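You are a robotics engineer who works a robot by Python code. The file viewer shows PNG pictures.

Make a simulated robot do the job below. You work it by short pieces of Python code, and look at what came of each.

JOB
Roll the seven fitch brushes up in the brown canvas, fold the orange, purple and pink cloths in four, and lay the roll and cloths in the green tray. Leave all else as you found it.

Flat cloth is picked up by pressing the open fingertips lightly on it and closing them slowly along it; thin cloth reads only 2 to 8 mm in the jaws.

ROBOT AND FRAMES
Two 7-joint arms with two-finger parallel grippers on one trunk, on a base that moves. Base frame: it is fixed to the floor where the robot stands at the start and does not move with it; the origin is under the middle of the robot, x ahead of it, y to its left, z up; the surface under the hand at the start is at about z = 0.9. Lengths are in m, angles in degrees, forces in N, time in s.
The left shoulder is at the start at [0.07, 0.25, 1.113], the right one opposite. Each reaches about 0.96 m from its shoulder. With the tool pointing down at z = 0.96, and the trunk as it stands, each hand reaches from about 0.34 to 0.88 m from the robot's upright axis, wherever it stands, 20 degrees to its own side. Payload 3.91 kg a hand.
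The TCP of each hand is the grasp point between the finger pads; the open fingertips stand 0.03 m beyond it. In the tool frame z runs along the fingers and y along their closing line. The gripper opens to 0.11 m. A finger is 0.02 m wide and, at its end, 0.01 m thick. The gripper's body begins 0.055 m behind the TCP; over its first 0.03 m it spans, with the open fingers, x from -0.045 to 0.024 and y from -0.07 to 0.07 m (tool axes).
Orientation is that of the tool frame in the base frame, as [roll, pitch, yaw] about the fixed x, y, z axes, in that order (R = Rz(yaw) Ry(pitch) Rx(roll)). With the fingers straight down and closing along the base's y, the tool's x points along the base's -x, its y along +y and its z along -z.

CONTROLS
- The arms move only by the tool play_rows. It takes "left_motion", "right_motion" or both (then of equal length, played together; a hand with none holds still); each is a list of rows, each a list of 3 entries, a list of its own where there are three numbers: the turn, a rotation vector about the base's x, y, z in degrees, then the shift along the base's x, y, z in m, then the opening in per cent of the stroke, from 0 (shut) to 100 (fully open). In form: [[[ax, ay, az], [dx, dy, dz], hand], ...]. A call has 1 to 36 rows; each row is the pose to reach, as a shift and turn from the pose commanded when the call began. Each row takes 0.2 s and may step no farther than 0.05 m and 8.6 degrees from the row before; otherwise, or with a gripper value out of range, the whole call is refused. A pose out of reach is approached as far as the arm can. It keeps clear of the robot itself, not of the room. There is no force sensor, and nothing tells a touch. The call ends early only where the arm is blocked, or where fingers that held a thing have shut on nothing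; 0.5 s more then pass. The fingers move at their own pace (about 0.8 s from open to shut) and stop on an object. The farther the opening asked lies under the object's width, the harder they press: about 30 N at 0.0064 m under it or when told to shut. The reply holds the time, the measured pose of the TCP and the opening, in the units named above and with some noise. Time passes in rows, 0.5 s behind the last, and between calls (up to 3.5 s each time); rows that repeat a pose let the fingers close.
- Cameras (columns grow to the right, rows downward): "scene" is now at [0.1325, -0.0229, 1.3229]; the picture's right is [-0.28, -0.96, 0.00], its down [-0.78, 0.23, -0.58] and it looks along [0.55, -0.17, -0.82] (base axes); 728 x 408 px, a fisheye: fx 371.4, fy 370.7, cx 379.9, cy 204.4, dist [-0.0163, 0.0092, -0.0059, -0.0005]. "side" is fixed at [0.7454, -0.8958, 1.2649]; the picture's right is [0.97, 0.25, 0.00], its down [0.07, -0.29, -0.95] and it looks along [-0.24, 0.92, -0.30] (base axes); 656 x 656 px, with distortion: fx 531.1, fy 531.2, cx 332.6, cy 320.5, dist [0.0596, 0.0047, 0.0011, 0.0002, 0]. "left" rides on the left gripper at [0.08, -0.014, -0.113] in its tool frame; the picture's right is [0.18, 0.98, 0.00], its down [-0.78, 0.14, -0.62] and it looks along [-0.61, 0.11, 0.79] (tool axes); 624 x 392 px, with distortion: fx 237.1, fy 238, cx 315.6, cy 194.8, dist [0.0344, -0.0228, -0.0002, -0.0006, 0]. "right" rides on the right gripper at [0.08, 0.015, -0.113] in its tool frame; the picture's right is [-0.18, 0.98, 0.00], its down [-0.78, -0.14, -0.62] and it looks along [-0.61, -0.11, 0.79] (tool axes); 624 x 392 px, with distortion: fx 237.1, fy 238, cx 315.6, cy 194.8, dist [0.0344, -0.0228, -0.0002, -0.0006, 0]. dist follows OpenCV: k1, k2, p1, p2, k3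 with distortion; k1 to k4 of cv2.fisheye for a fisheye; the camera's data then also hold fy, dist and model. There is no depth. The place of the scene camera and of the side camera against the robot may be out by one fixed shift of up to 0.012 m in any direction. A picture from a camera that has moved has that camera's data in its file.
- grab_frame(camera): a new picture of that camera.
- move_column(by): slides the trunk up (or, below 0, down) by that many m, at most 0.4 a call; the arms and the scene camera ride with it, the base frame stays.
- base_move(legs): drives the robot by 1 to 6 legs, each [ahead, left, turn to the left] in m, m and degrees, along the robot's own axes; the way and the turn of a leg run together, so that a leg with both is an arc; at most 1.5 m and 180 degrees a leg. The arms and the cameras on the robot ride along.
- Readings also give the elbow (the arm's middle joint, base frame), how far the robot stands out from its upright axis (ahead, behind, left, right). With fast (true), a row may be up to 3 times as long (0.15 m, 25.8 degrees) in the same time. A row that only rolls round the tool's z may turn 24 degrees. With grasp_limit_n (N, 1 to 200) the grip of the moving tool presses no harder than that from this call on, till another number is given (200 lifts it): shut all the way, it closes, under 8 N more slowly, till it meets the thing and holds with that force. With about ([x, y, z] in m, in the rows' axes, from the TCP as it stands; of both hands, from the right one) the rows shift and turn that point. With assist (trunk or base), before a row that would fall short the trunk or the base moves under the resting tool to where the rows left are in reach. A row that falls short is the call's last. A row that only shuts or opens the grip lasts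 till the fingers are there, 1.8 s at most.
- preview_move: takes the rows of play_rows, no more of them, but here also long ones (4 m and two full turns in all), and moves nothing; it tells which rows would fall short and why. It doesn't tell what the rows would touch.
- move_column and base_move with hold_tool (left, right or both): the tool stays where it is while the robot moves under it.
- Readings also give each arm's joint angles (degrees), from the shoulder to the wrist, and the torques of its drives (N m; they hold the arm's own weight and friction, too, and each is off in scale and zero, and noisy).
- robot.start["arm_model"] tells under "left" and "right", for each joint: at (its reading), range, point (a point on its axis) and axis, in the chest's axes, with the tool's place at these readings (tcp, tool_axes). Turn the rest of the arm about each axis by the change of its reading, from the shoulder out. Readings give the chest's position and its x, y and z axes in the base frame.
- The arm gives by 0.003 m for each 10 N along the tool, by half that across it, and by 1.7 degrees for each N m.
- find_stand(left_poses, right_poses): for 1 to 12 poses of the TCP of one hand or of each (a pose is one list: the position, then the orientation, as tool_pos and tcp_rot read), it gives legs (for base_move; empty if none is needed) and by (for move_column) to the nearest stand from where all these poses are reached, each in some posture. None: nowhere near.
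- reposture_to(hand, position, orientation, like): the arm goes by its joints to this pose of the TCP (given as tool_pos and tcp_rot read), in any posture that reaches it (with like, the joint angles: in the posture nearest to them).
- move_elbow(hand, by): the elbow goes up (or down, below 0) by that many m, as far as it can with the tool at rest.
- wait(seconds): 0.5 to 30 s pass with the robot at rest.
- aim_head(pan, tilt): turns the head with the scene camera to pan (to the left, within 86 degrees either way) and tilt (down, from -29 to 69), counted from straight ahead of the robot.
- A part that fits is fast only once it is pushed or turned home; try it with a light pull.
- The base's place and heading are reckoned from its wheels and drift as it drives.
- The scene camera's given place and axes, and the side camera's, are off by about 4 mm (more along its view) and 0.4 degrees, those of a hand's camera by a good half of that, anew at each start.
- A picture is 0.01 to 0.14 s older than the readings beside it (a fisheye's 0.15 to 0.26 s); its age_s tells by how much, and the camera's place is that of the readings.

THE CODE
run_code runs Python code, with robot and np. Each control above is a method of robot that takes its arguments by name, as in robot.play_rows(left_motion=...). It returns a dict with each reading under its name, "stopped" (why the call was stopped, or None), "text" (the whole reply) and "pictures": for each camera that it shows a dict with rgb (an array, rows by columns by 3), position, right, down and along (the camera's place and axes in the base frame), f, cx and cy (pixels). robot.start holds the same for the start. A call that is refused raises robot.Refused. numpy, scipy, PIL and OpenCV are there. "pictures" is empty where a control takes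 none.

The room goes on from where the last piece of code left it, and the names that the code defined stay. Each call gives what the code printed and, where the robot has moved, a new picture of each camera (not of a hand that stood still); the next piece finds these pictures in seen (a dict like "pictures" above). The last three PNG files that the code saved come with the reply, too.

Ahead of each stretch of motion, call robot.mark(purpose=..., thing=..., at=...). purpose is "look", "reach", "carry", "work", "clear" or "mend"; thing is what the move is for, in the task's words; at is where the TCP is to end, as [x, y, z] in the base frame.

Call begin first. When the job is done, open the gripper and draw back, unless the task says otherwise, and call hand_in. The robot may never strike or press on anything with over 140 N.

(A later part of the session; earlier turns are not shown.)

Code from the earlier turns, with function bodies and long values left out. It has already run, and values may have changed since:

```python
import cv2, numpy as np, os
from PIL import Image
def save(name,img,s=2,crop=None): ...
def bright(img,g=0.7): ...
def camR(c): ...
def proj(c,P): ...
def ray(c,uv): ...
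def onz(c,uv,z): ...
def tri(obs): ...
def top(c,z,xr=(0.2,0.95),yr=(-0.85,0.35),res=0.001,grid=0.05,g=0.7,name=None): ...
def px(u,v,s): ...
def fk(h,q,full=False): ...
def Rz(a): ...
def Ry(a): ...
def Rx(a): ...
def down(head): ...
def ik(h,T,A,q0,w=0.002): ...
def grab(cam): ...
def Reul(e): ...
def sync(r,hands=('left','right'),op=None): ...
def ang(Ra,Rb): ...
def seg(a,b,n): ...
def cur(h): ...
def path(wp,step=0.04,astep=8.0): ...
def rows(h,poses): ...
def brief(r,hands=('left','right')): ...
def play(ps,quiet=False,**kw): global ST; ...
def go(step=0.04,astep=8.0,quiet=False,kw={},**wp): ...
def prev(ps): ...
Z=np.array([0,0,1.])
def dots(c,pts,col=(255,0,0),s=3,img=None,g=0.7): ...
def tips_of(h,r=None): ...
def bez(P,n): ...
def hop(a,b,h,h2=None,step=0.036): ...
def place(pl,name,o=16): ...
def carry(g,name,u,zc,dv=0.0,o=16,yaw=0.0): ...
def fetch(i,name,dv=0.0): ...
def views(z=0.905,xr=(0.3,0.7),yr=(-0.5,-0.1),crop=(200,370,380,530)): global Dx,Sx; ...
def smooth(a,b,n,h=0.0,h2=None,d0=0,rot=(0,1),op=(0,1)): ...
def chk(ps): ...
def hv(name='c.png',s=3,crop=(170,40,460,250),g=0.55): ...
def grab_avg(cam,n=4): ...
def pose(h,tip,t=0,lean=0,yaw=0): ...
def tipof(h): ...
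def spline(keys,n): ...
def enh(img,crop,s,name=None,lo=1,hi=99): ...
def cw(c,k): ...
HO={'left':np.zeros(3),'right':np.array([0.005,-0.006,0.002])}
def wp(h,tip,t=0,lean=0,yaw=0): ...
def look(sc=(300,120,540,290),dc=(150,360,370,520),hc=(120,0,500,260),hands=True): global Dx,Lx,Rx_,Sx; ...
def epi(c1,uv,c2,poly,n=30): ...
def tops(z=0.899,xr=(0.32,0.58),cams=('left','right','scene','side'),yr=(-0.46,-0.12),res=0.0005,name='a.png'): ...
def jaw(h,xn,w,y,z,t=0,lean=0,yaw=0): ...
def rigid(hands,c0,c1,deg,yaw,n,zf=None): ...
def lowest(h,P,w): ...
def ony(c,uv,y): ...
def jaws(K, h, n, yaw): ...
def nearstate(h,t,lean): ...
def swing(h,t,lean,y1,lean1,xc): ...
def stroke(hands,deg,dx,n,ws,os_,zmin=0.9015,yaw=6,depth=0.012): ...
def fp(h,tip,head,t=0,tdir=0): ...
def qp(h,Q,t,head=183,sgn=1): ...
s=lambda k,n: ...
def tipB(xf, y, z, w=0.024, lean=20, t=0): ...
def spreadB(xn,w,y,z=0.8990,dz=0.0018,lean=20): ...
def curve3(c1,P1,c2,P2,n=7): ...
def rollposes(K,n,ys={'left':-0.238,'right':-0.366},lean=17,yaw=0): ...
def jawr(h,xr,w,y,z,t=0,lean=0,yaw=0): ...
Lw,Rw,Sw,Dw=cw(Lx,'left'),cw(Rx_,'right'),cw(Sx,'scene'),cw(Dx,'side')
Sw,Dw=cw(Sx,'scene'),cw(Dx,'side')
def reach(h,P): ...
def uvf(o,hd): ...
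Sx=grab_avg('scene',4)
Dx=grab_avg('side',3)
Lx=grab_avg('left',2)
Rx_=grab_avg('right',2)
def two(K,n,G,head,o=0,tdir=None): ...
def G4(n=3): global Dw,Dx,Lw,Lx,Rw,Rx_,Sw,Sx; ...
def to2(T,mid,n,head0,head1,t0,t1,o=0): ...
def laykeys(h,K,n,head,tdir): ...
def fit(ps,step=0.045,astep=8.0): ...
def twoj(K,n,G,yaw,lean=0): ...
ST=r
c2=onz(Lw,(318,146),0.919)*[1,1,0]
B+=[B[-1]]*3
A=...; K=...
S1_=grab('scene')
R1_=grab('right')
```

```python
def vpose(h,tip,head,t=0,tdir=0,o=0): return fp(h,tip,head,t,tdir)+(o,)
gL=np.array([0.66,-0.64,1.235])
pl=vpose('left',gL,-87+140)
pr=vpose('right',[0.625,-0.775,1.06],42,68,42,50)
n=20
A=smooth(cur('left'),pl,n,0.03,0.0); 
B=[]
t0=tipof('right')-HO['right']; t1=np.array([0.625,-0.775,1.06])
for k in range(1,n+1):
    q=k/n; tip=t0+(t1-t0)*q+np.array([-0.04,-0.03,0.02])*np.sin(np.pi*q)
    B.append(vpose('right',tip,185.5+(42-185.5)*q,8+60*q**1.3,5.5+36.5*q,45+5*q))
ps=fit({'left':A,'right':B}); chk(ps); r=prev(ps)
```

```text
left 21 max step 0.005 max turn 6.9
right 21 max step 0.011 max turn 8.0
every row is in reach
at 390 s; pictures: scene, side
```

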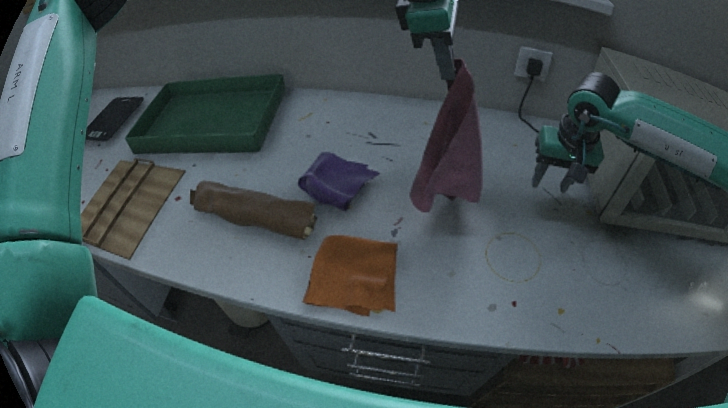

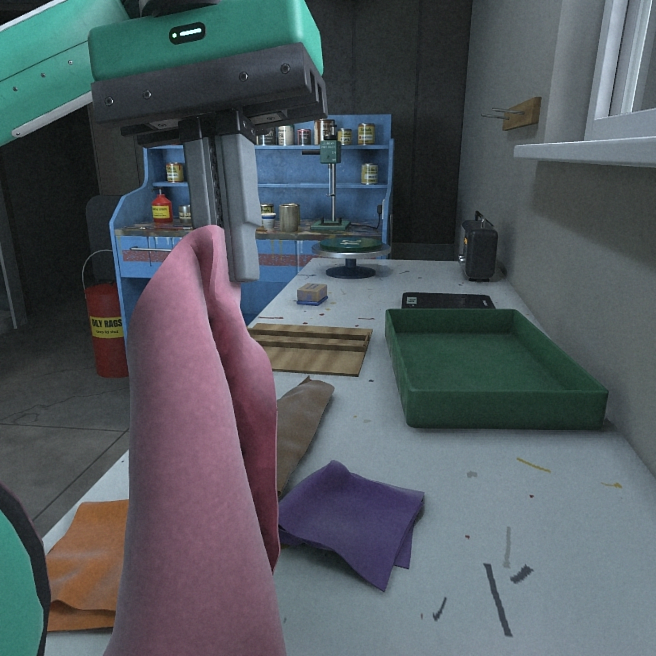

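```python
robot.mark(purpose='reach',thing='pink cloth (the next corner)',at=pr[0].round(3).tolist())
r=play({h:ps[h][:14] for h in ps},quiet=True); print(r['right_elbow'],r['left_elbow'])
if r['right_elbow'][2]>1.05: r=play({h:ps[h][14:] for h in ps}); print(r['right_elbow'])
G4(6)
enh(Sx['rgb'],(400,20,560,230),5,'a.png',hi=70)
enh(Rx_['rgb'],(120,0,460,260),3.5,'b.png',hi=90); enh(Lx['rgb'],(255,45,425,195),7,'c.png',hi=95)
```

```text
[0.361, -1.2609, 1.2269] [0.3619, -0.361, 1.5018]
left [ 0.6599 -0.6393  1.2646] [-179.8, 0.0, 53.1] open 0.0019 err [-0.0001  0.0007 -0.0004] aerr 0.2 q [131.3, 4.5, -126.2, 70.1, -40.3, 81.1, 95.1] tq [24.12, 3.89, 4.66, -6.12, 0.01, 0.19, -0.08]
right [ 0.6096 -0.7986  1.074 ] [-179.0, -67.7, 41.1] open 0.0538 err [0.0003 0.001  0.0008] aerr 0.5 q [62.0, 60.1, -74.8, 128.3, -156.0, 37.1, 55.4] tq [14.26, 5.76, 9.43, 3.35, -0.46, -0.79, 0.01]
[0.3411, -1.2619, 1.147]
at 399 s; pictures: scene, right, left, side, a.png, b.png, c.png
```

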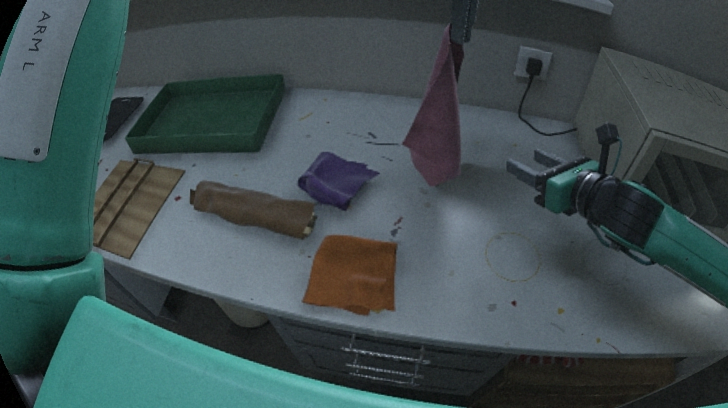

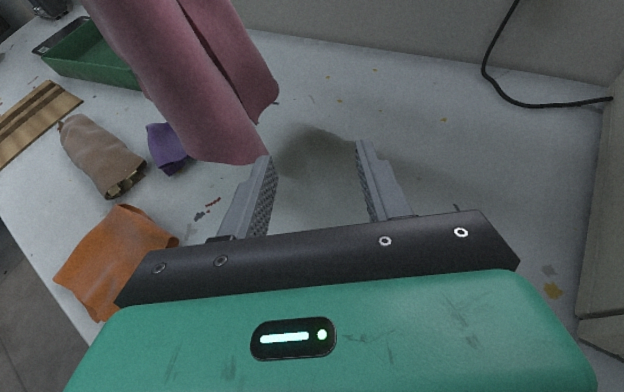

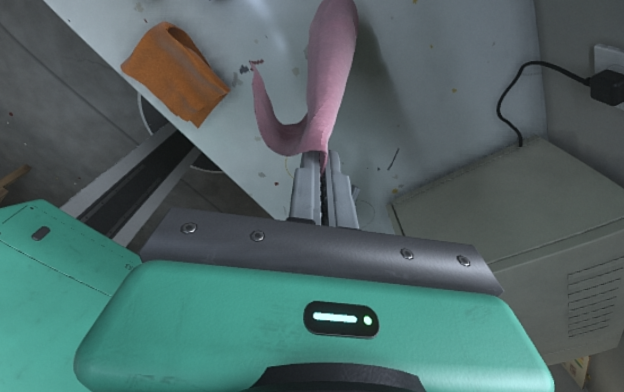

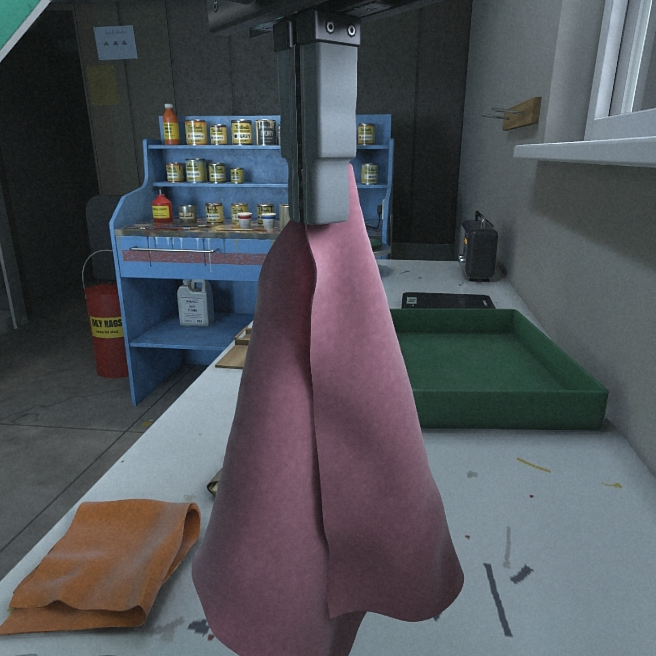

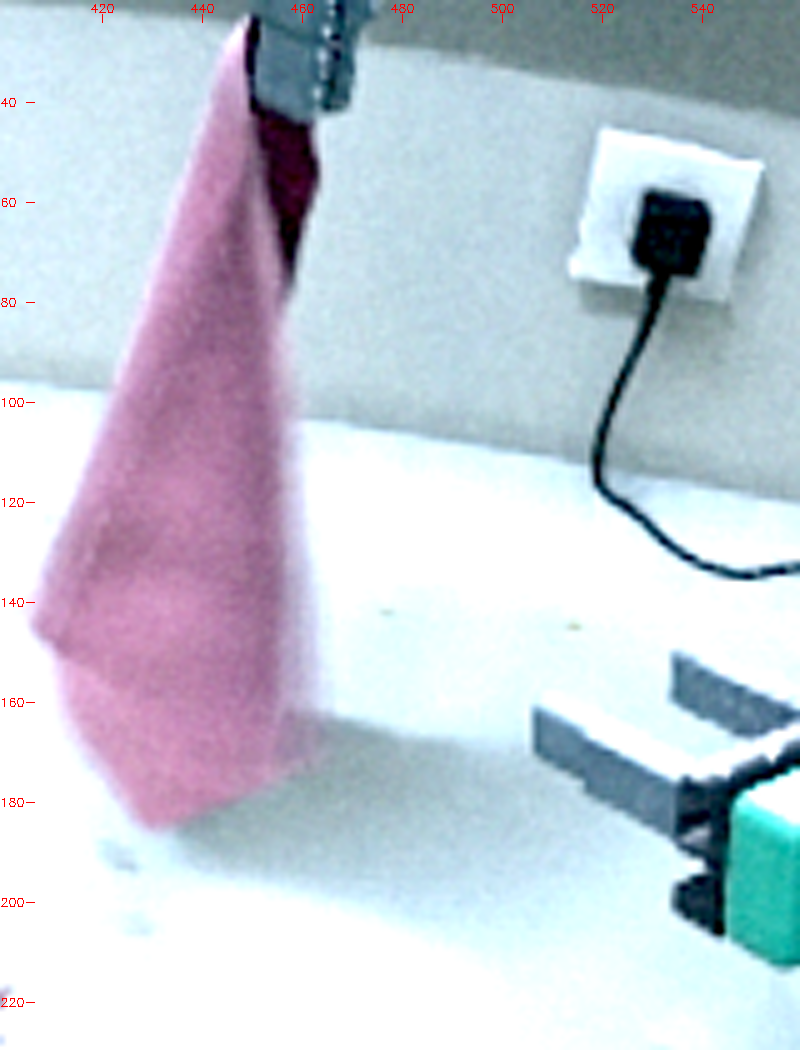

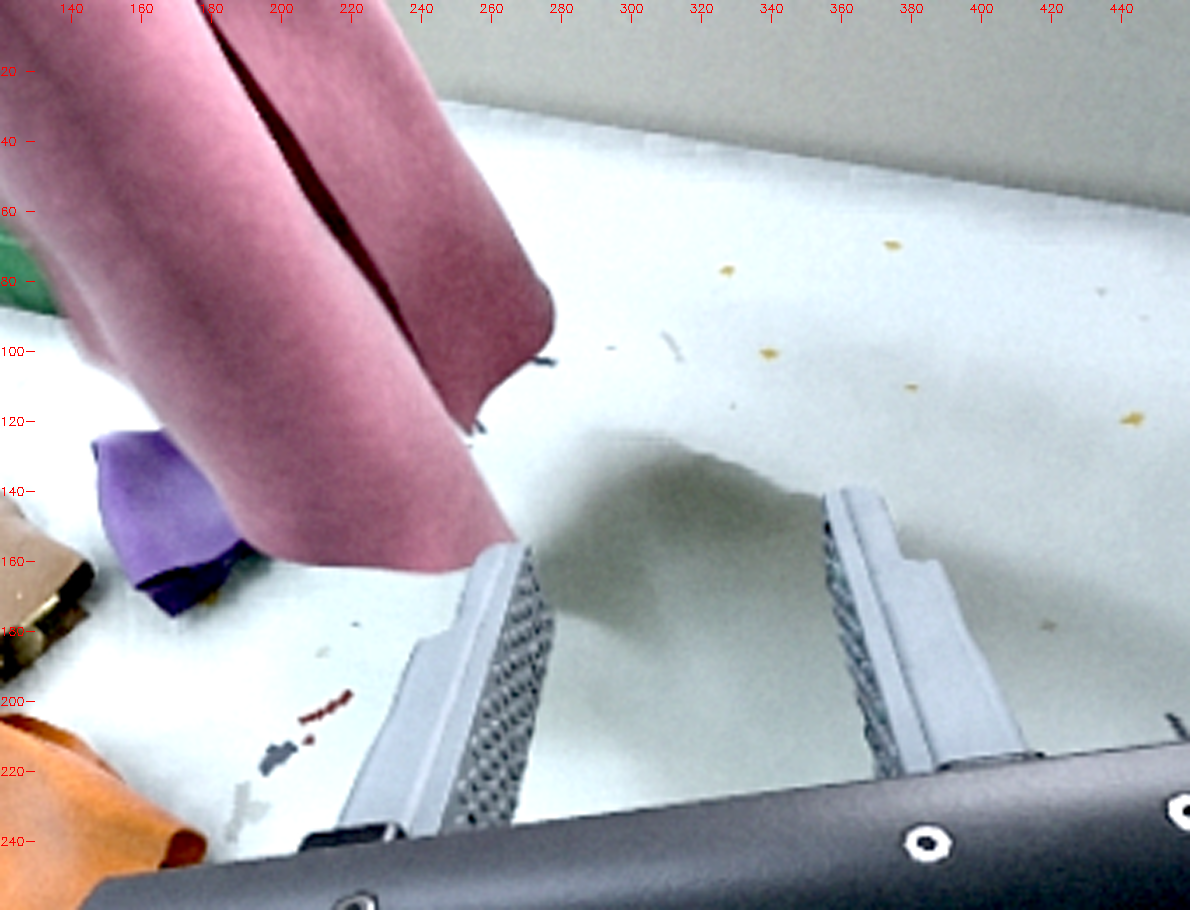

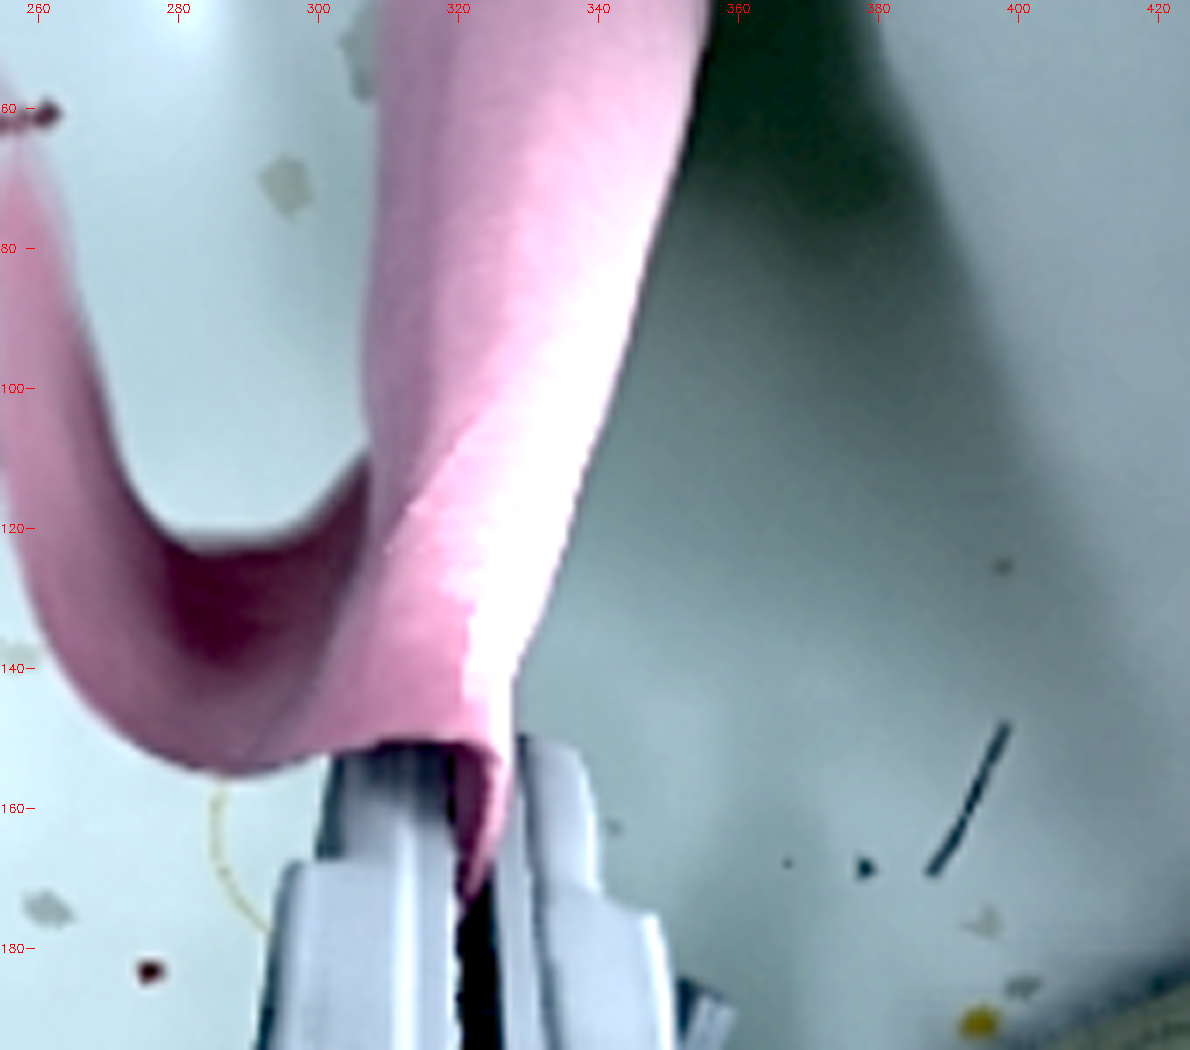

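```python
G4(4)
enh(Dx['rgb'],(180,440,480,656),4,'a.png',hi=90)
enh(Rx_['rgb'],(150,20,300,180),6,'b.png',hi=80); enh(Lx['rgb'],(220,0,400,170),5,'c.png',hi=95)
print(tri([(Dw,(330,620)),(Rw,(254,124))]))
print(curve3(Dw,[(330,620),(345,614),(365,610),(400,614),(440,620),(463,585)],Rw,[(254,124),(256,113),(268,103),(276,96),(278,86)],2).round(3))
print(tri([(Sw,(405,146)),(Lw,(252,62))]))
```

```text
(array([ 0.6591, -0.6473,  1.0002]), [0.0042, 0.0042])
[[ 0.671 -0.694  1.045  6.996]
 [ 0.674 -0.689  1.042  5.395]
 [ 0.677 -0.684  1.039  3.81 ]
 [ 0.68  -0.678  1.035  2.638]
 [ 0.684 -0.67   1.03   1.48 ]
 [ 0.692 -0.659  1.02   1.992]
 [ 0.701 -0.647  1.009  2.468]
 [ 0.711 -0.633  0.995  3.275]
 [ 0.723 -0.617  0.98   4.022]
 [ 0.73  -0.553  0.934  0.049]
 [ 0.74  -0.49   0.894  5.593]]
(array([ 0.6023, -0.5775,  1.0502]), [0.0005, 0.0005])
at 399 s; pictures: a.png, b.png, c.png
```

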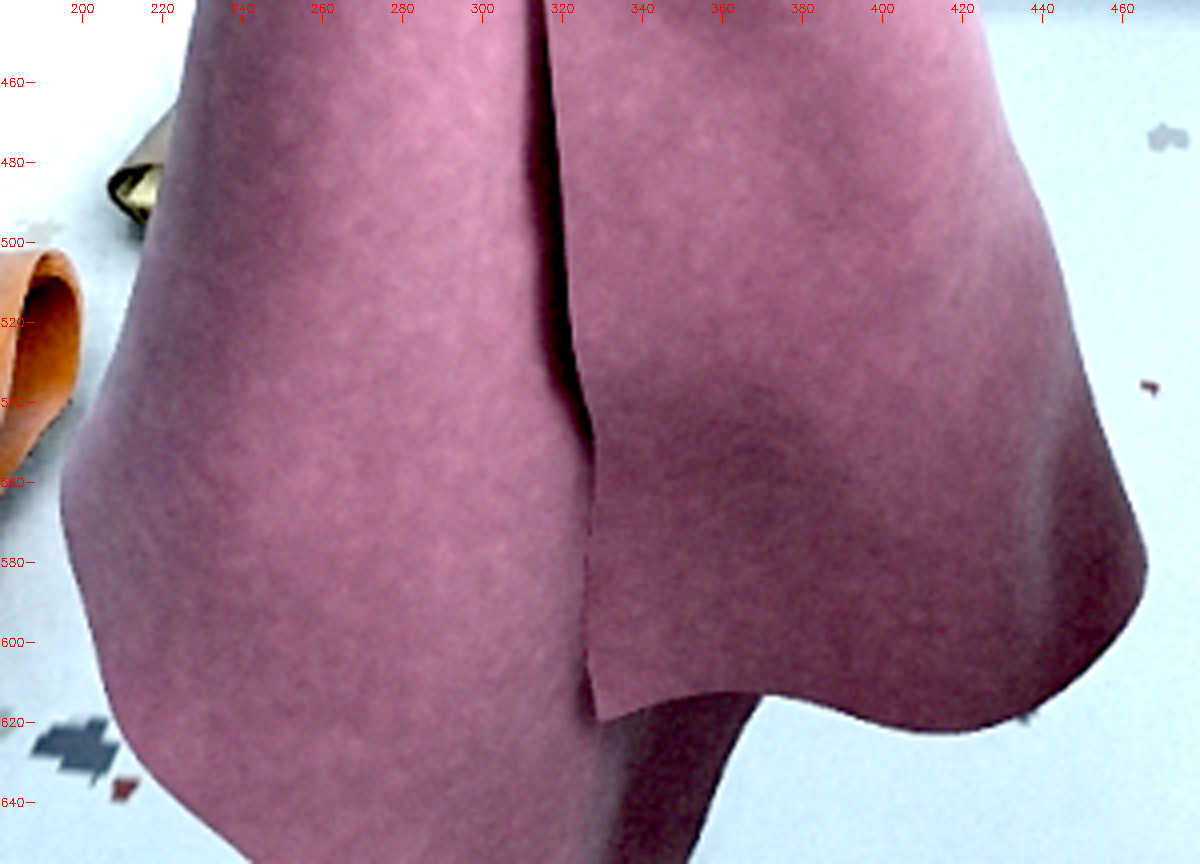

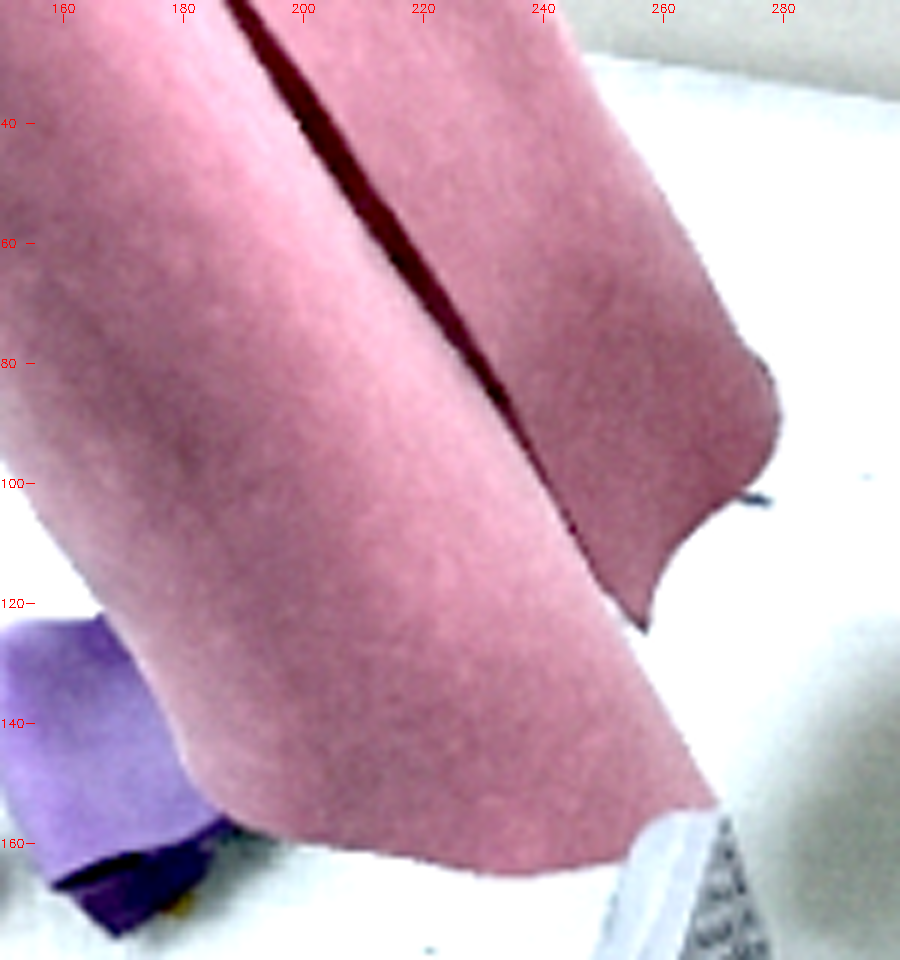

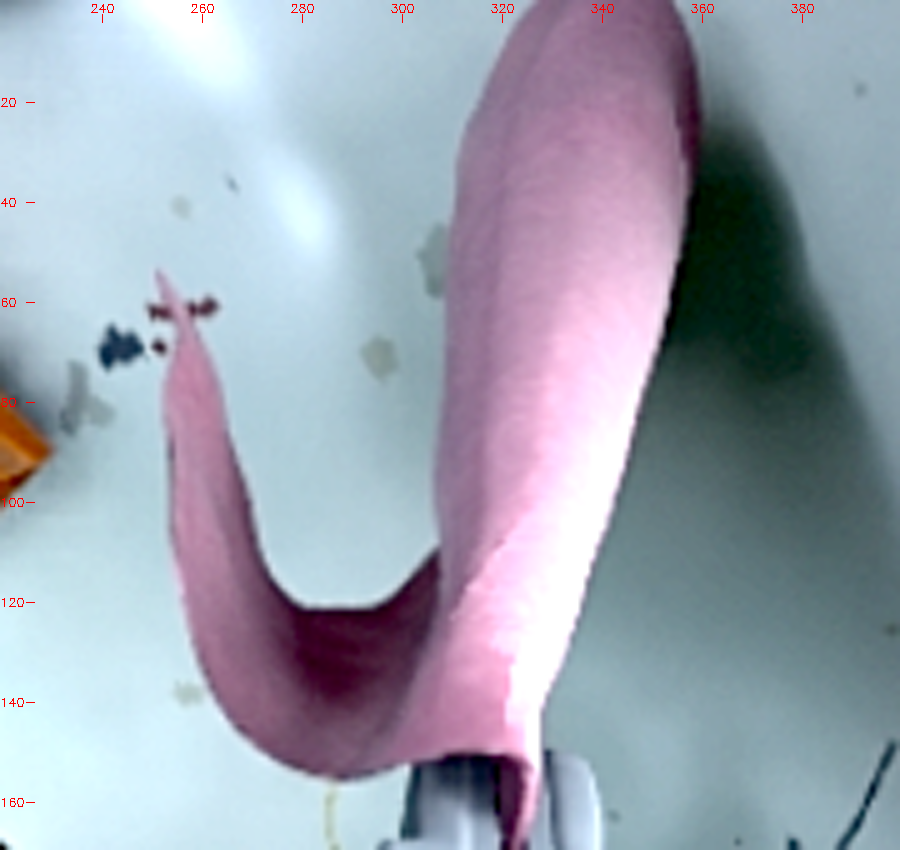

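```python
print(tri([(Sw,(404,146)),(Lw,(251,54))]))
print(curve3(Lw,[(251,54),(261,72),(268,100),(277,119),(292,121)],Sw,[(404,146),(411,163),(420,176),(430,185),(460,171)],2).round(3))
enh(Sx['rgb'],(390,100,480,200),9,'a.png',hi=70)
L1=grab('left'); L2_=grab('left'); L3_=grab('left')
Image.fromarray(np.hstack([enh(c['rgb'],(230,30,310,160),5,hi=95) for c in (L1,L2_,L3_)])).save('b.png')
```

```text
(array([ 0.6057, -0.5726,  1.0464]), [0.0019, 0.0019])
[[ 0.605 -0.571  1.046  2.292]
 [ 0.602 -0.582  1.034  0.128]
 [ 0.596 -0.595  1.014  0.059]
 [ 0.586 -0.613  1.001  0.046]
 [ 0.579 -0.633  0.998  0.122]
 [ 0.581 -0.645  1.009  0.137]
 [ 0.582 -0.658  1.021  0.205]
 [ 0.592 -0.665  1.02   0.181]
 [ 0.601 -0.671  1.018  0.118]]
at 399 s; pictures: a.png, b.png
```

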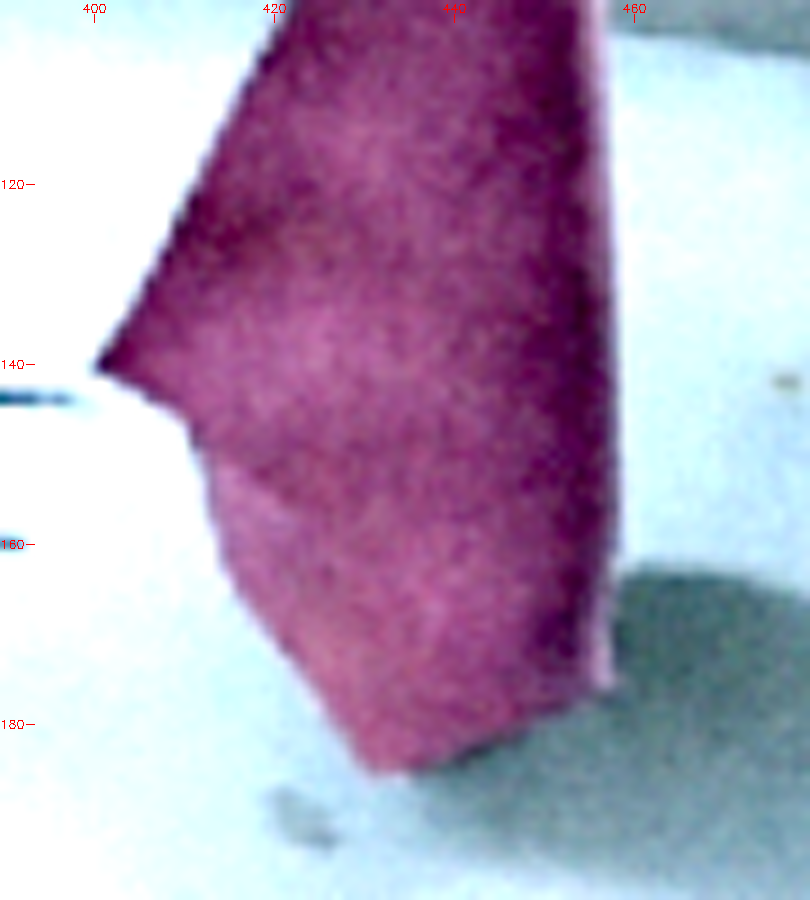

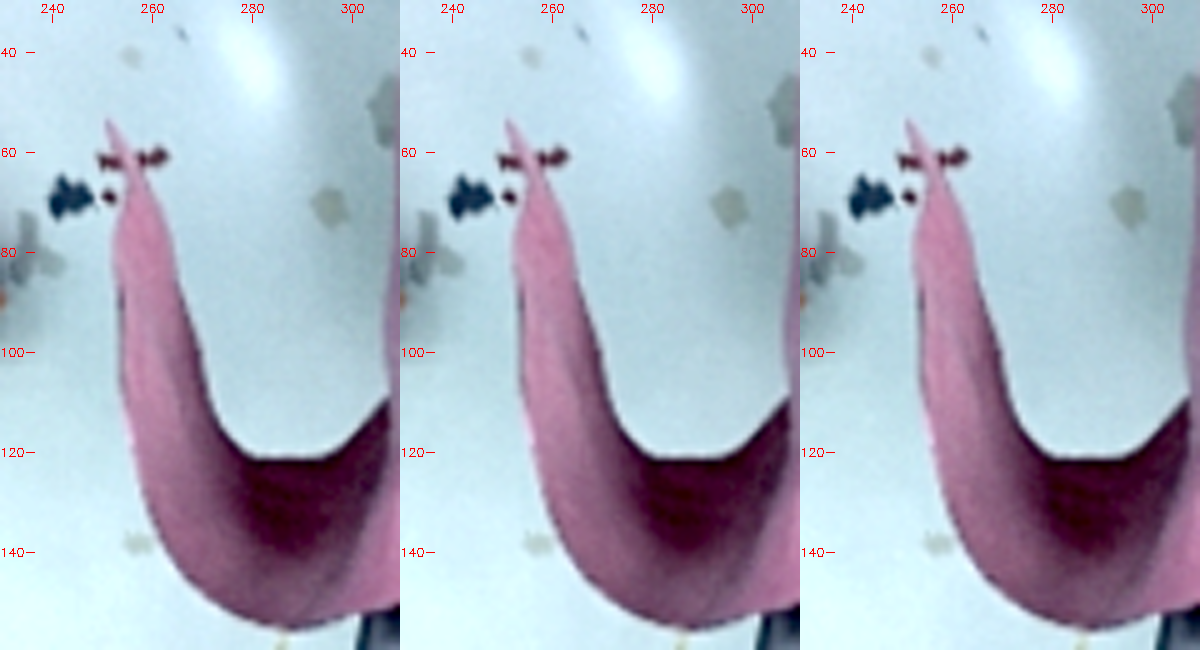

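```python
n=26; g1=np.array([0.645,-0.62,1.24])
A=[vpose('left',gL+(g1-gL)*k/n,53-195*(k/n-0.06*np.sin(2*np.pi*k/n)/1.0*0.5)) for k in range(1,n+1)]
pr=vpose('right',[0.632,-0.768,1.066],52,70,52,50)
B=[cur('right')]*16+smooth(cur('right'),pr,10)
ps=fit({'left':A,'right':B}); chk(ps); r=prev(ps)
if 'every row' in r['text']:
    robot.mark(purpose='reach',thing='pink cloth (the next corner)',at=pr[0].round(3).tolist())
    r=play(ps)
G4(3)
```

```text
left 27 max step 0.001 max turn 7.9
right 27 max step 0.002 max turn 1.0
left hand would fall short: row 25, 26, 27 (row 25: joint 3, 7 at its end (1 is at the shoulder); short by 0.001 m and 86.0 degrees; another posture of the arm reaches the last pose; with assist the robot looks for a place from which the rows are in reach)
at 399 s; pictures: scene, side
```

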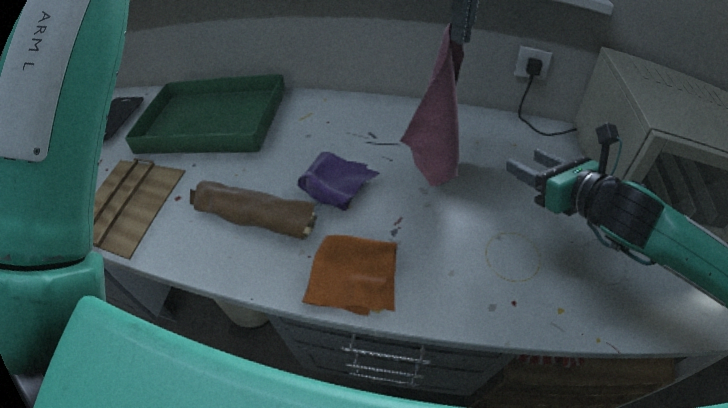

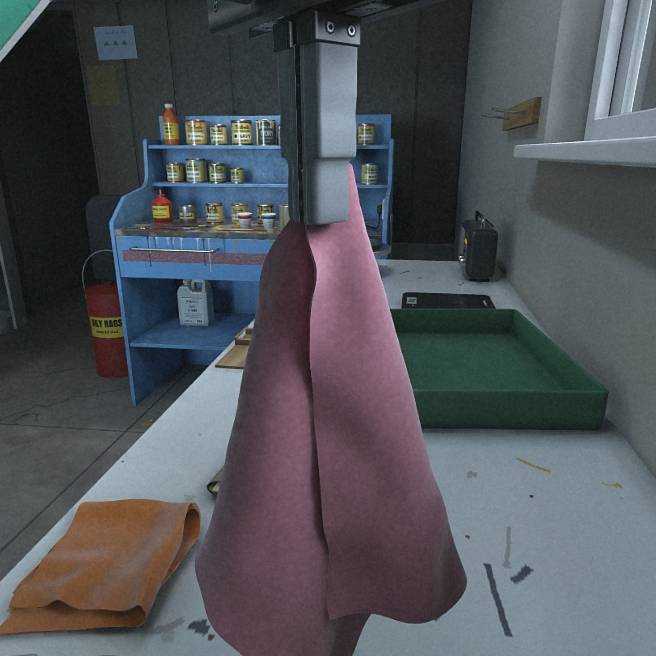

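```python
G4(3)
enh(Dx['rgb'],(180,400,480,656),3.5,'a.png',hi=90)
enh(Rx_['rgb'],(150,0,420,220),4,'b.png',hi=80); enh(Lx['rgb'],(220,0,400,170),5,'c.png',hi=95)
```

```text
at 399 s; pictures: a.png, b.png, c.png
```

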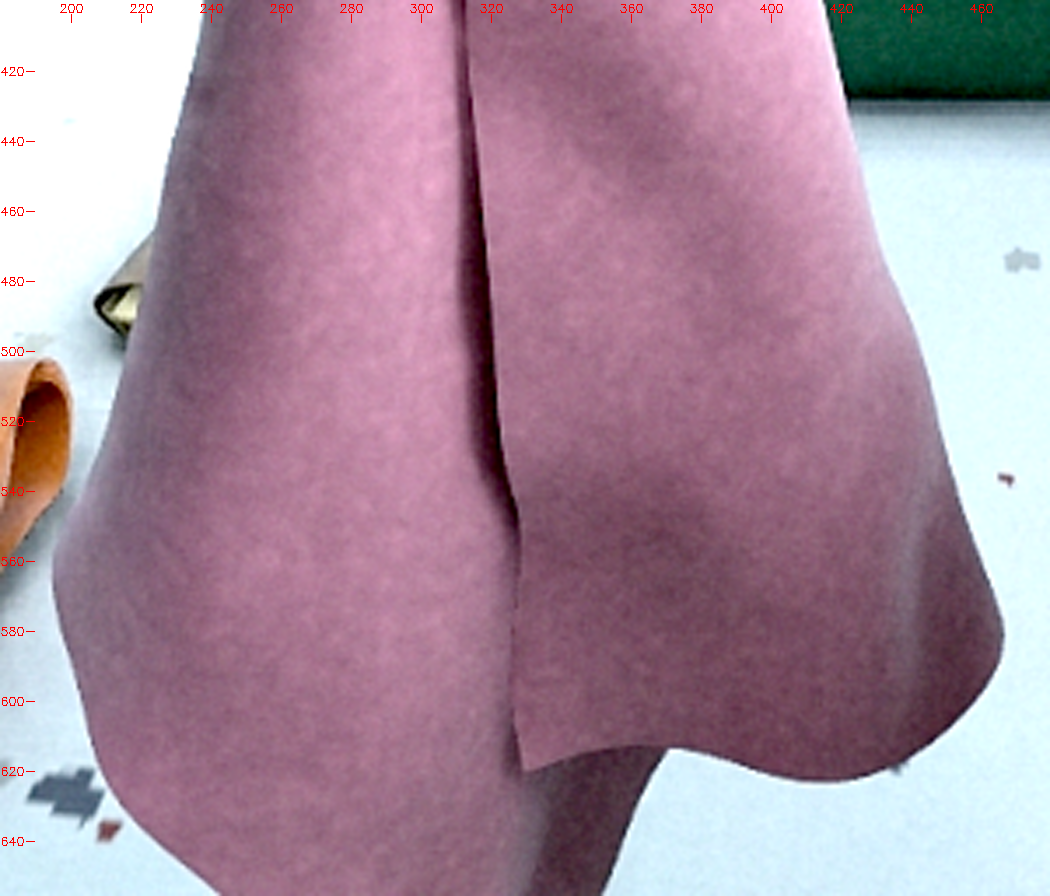

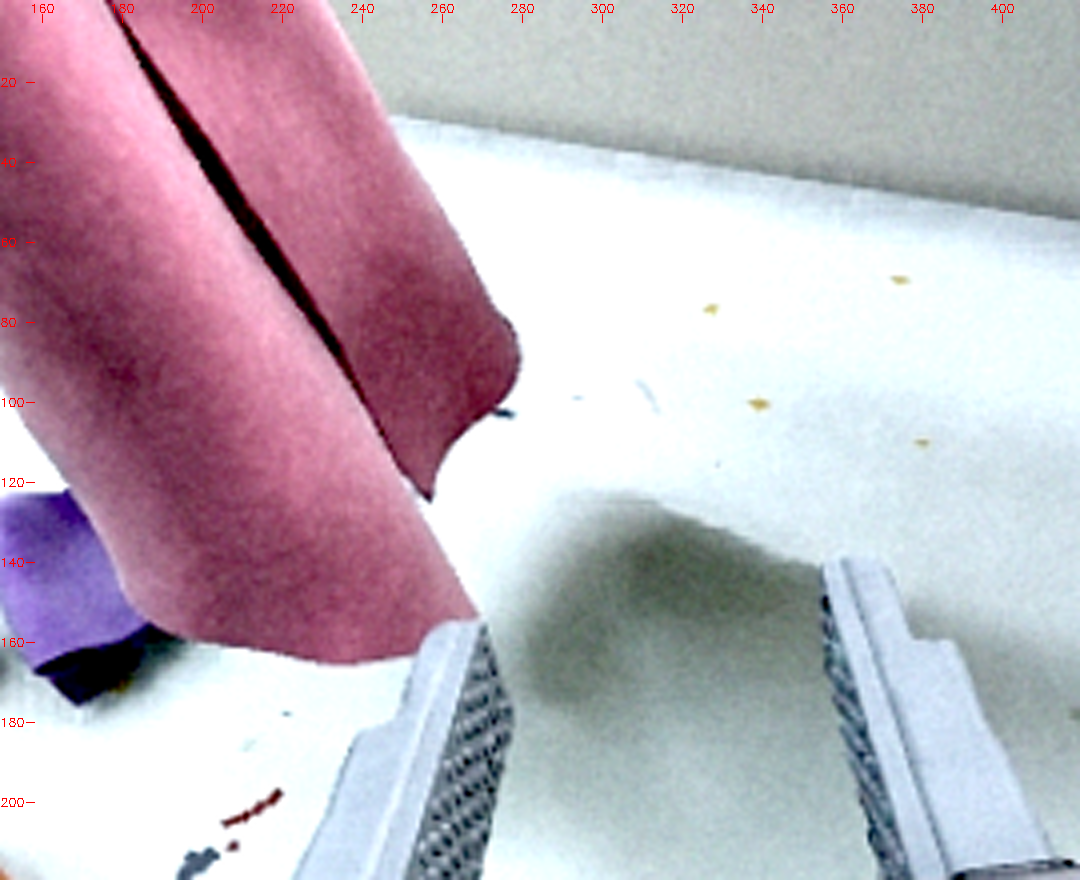

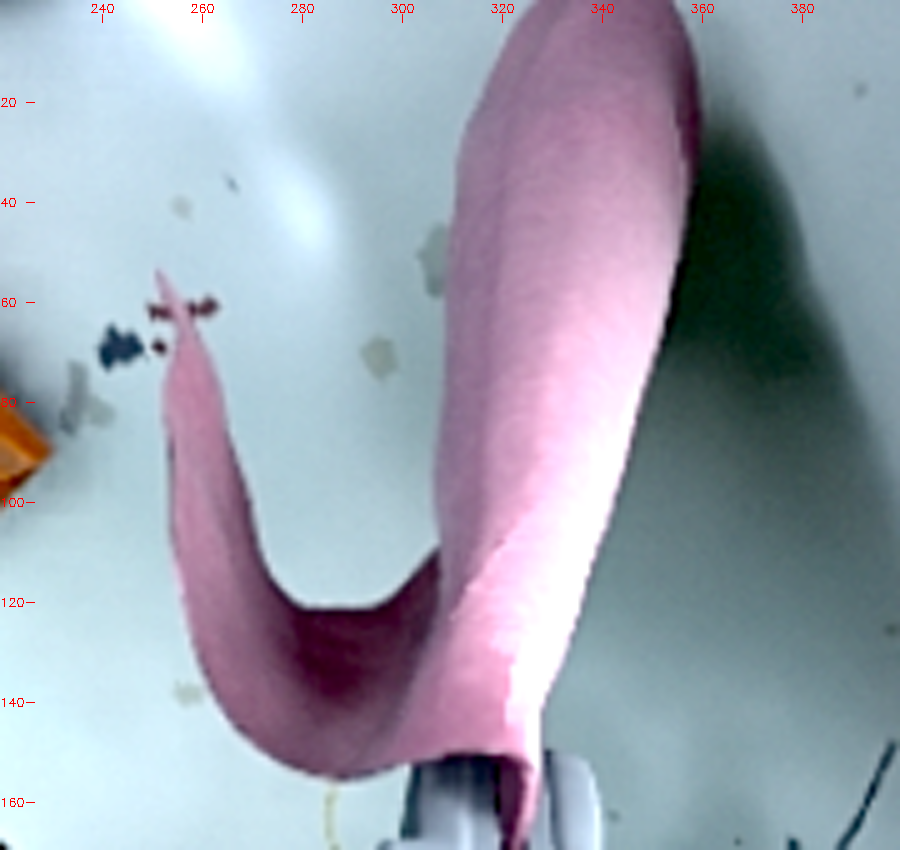

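```python
robot.mark(purpose='reach',thing='pink cloth (the next corner)',at=pr[0].round(3).tolist())
play({h:ps[h][:14] for h in ps},quiet=True)
play({h:ps[h][14:] for h in ps})
G4(2); G4(2)
enh(Dx['rgb'],(180,400,480,656),3.5,'a.png',hi=90)
enh(Rx_['rgb'],(150,0,420,220),4,'b.png',hi=80); enh(Lx['rgb'],(220,0,400,170),5,'c.png',hi=95)
```

```text
left [ 0.645  -0.6186  1.2695] [179.9, -0.2, -141.9] open 0.0019 err [ 0.      0.0014 -0.0005] aerr 0.2 q [115.5, 14.9, -96.4, 74.9, -66.2, 96.6, -87.5] tq [26.04, 2.13, 7.29, -3.02, 0.03, 0.14, 0.0]
right [ 0.6207 -0.795   1.0795] [-179.7, -69.9, 51.6] open 0.0538 err [0.0011 0.0012 0.0012] aerr 0.2 q [68.5, 61.5, -81.3, 123.2, -143.7, 22.4, 42.5] tq [14.92, 4.29, 9.63, 2.37, -0.18, -0.77, -0.01]
at 409 s; pictures: scene, right, left, side, a.png, b.png, c.png
```

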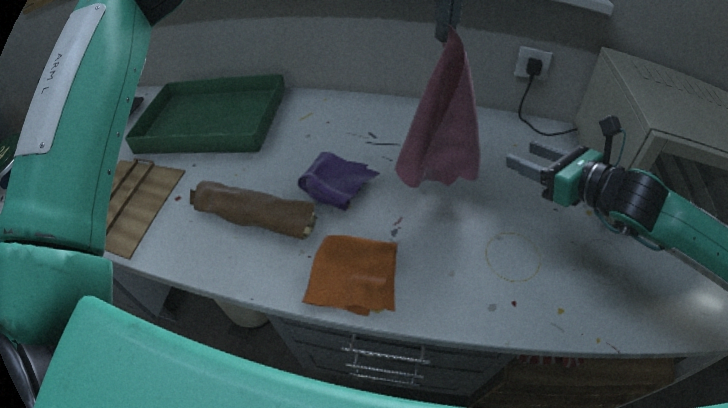

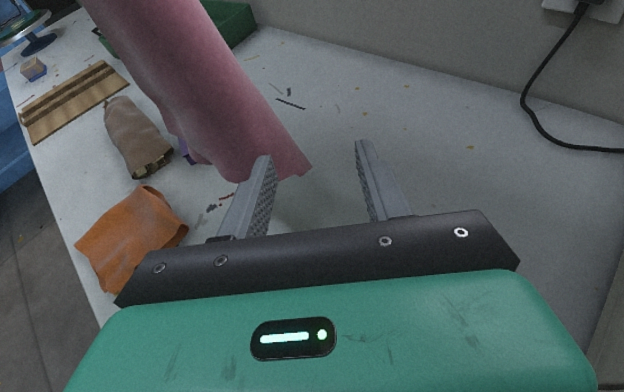

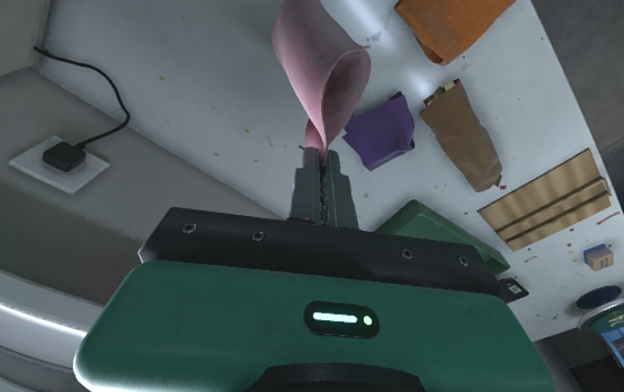

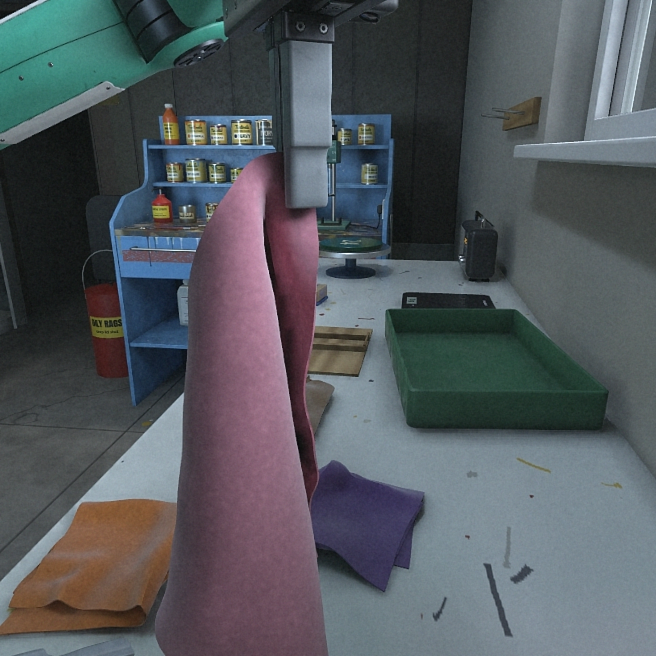

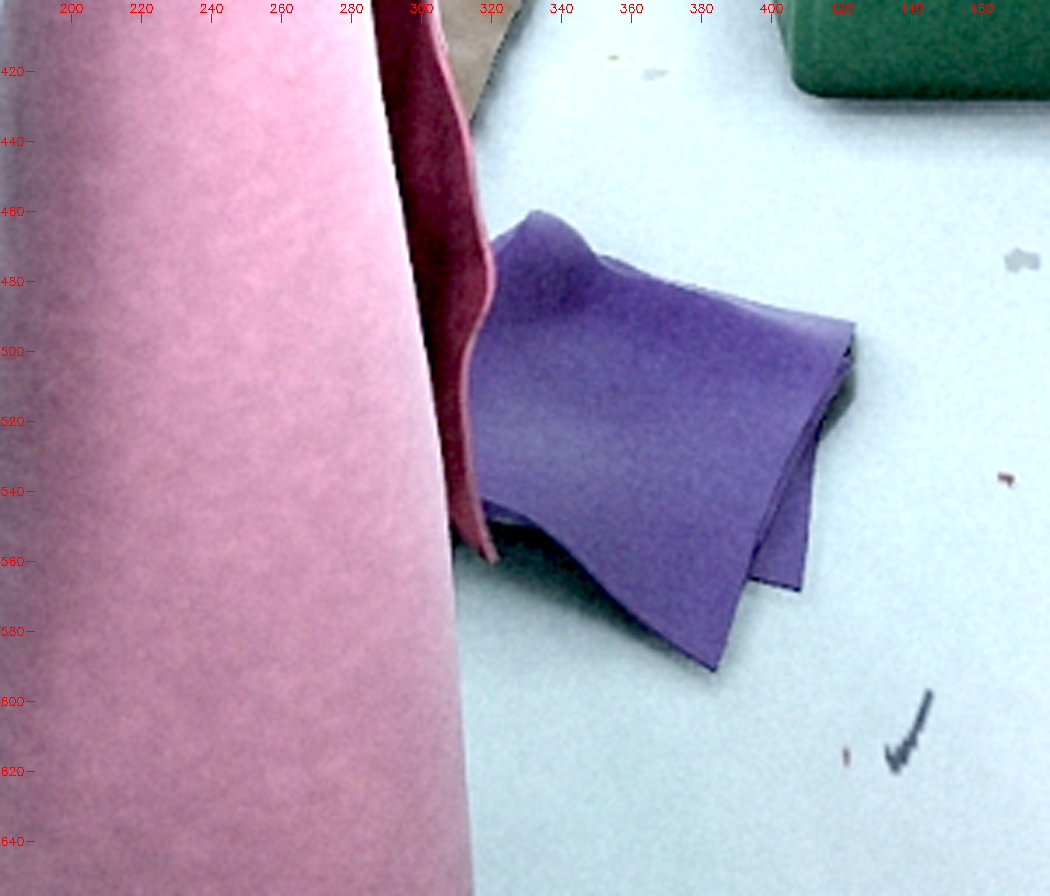

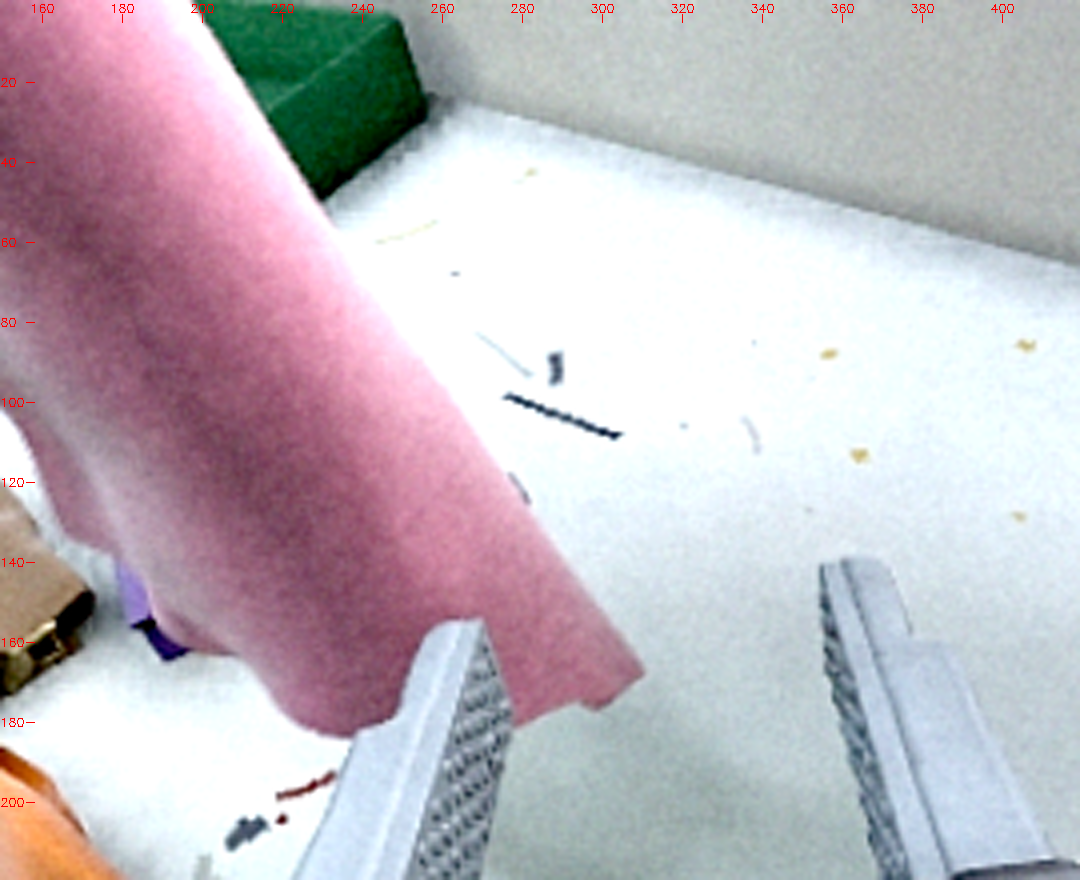

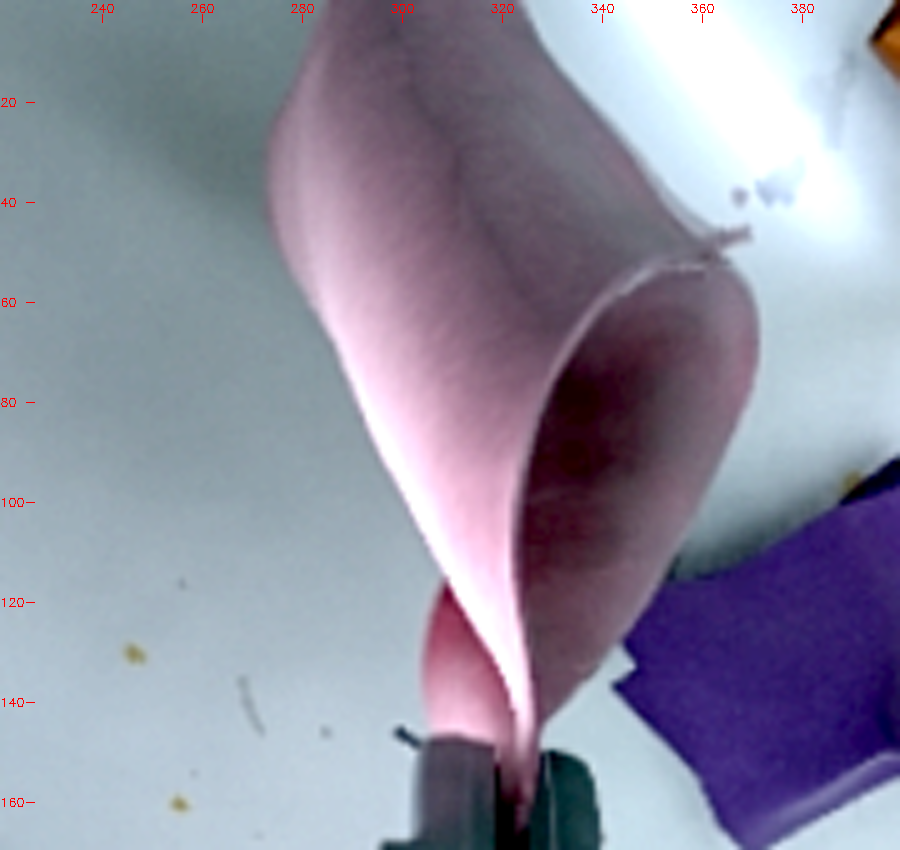

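```python
print(tri([(Lw,(369,46)),(Sw,(447,186))]), onz(Rw,(298,177),0.90), [ony(Dw,(321,560),y).round(3).tolist() for y in (-0.57,-0.60,-0.63)])
n=14; g2=np.array([0.63,-0.60,1.262])
A=[vpose('left',g1+(g2-g1)*s(k,n),-142-45*s(k,n)) for k in range(1,n+1)]
robot.mark(purpose='reach',thing='pink cloth (the next corner)',at=A[-1][0].round(3).tolist())
play({'left':A})
G4(2); G4(2)
enh(Dx['rgb'],(150,360,450,656),3.2,'a.png',hi=90)
enh(Rx_['rgb'],(100,0,400,220),4,'b.png',hi=80); enh(Lx['rgb'],(220,0,400,170),5,'c.png',hi=95)
```

```text
(array([ 0.56  , -0.6338,  1.0321]), [0.0272, 0.0272]) [ 0.6647 -0.647   0.9   ] [[0.632, -0.57, 0.965], [0.64, -0.6, 0.992], [0.649, -0.63, 1.02]]
left [ 0.6288 -0.5981  1.2919] [-179.8, -0.1, 173.1] open 0.0019 err [-0.0012  0.0019 -0.0001] aerr 0.2 q [114.3, 18.3, -90.6, 78.0, -68.6, 101.3, -130.8] tq [25.52, 1.23, 7.81, -2.49, 0.07, 0.04, -0.04]
at 413 s; pictures: scene, left, side, a.png, b.png, c.png
```

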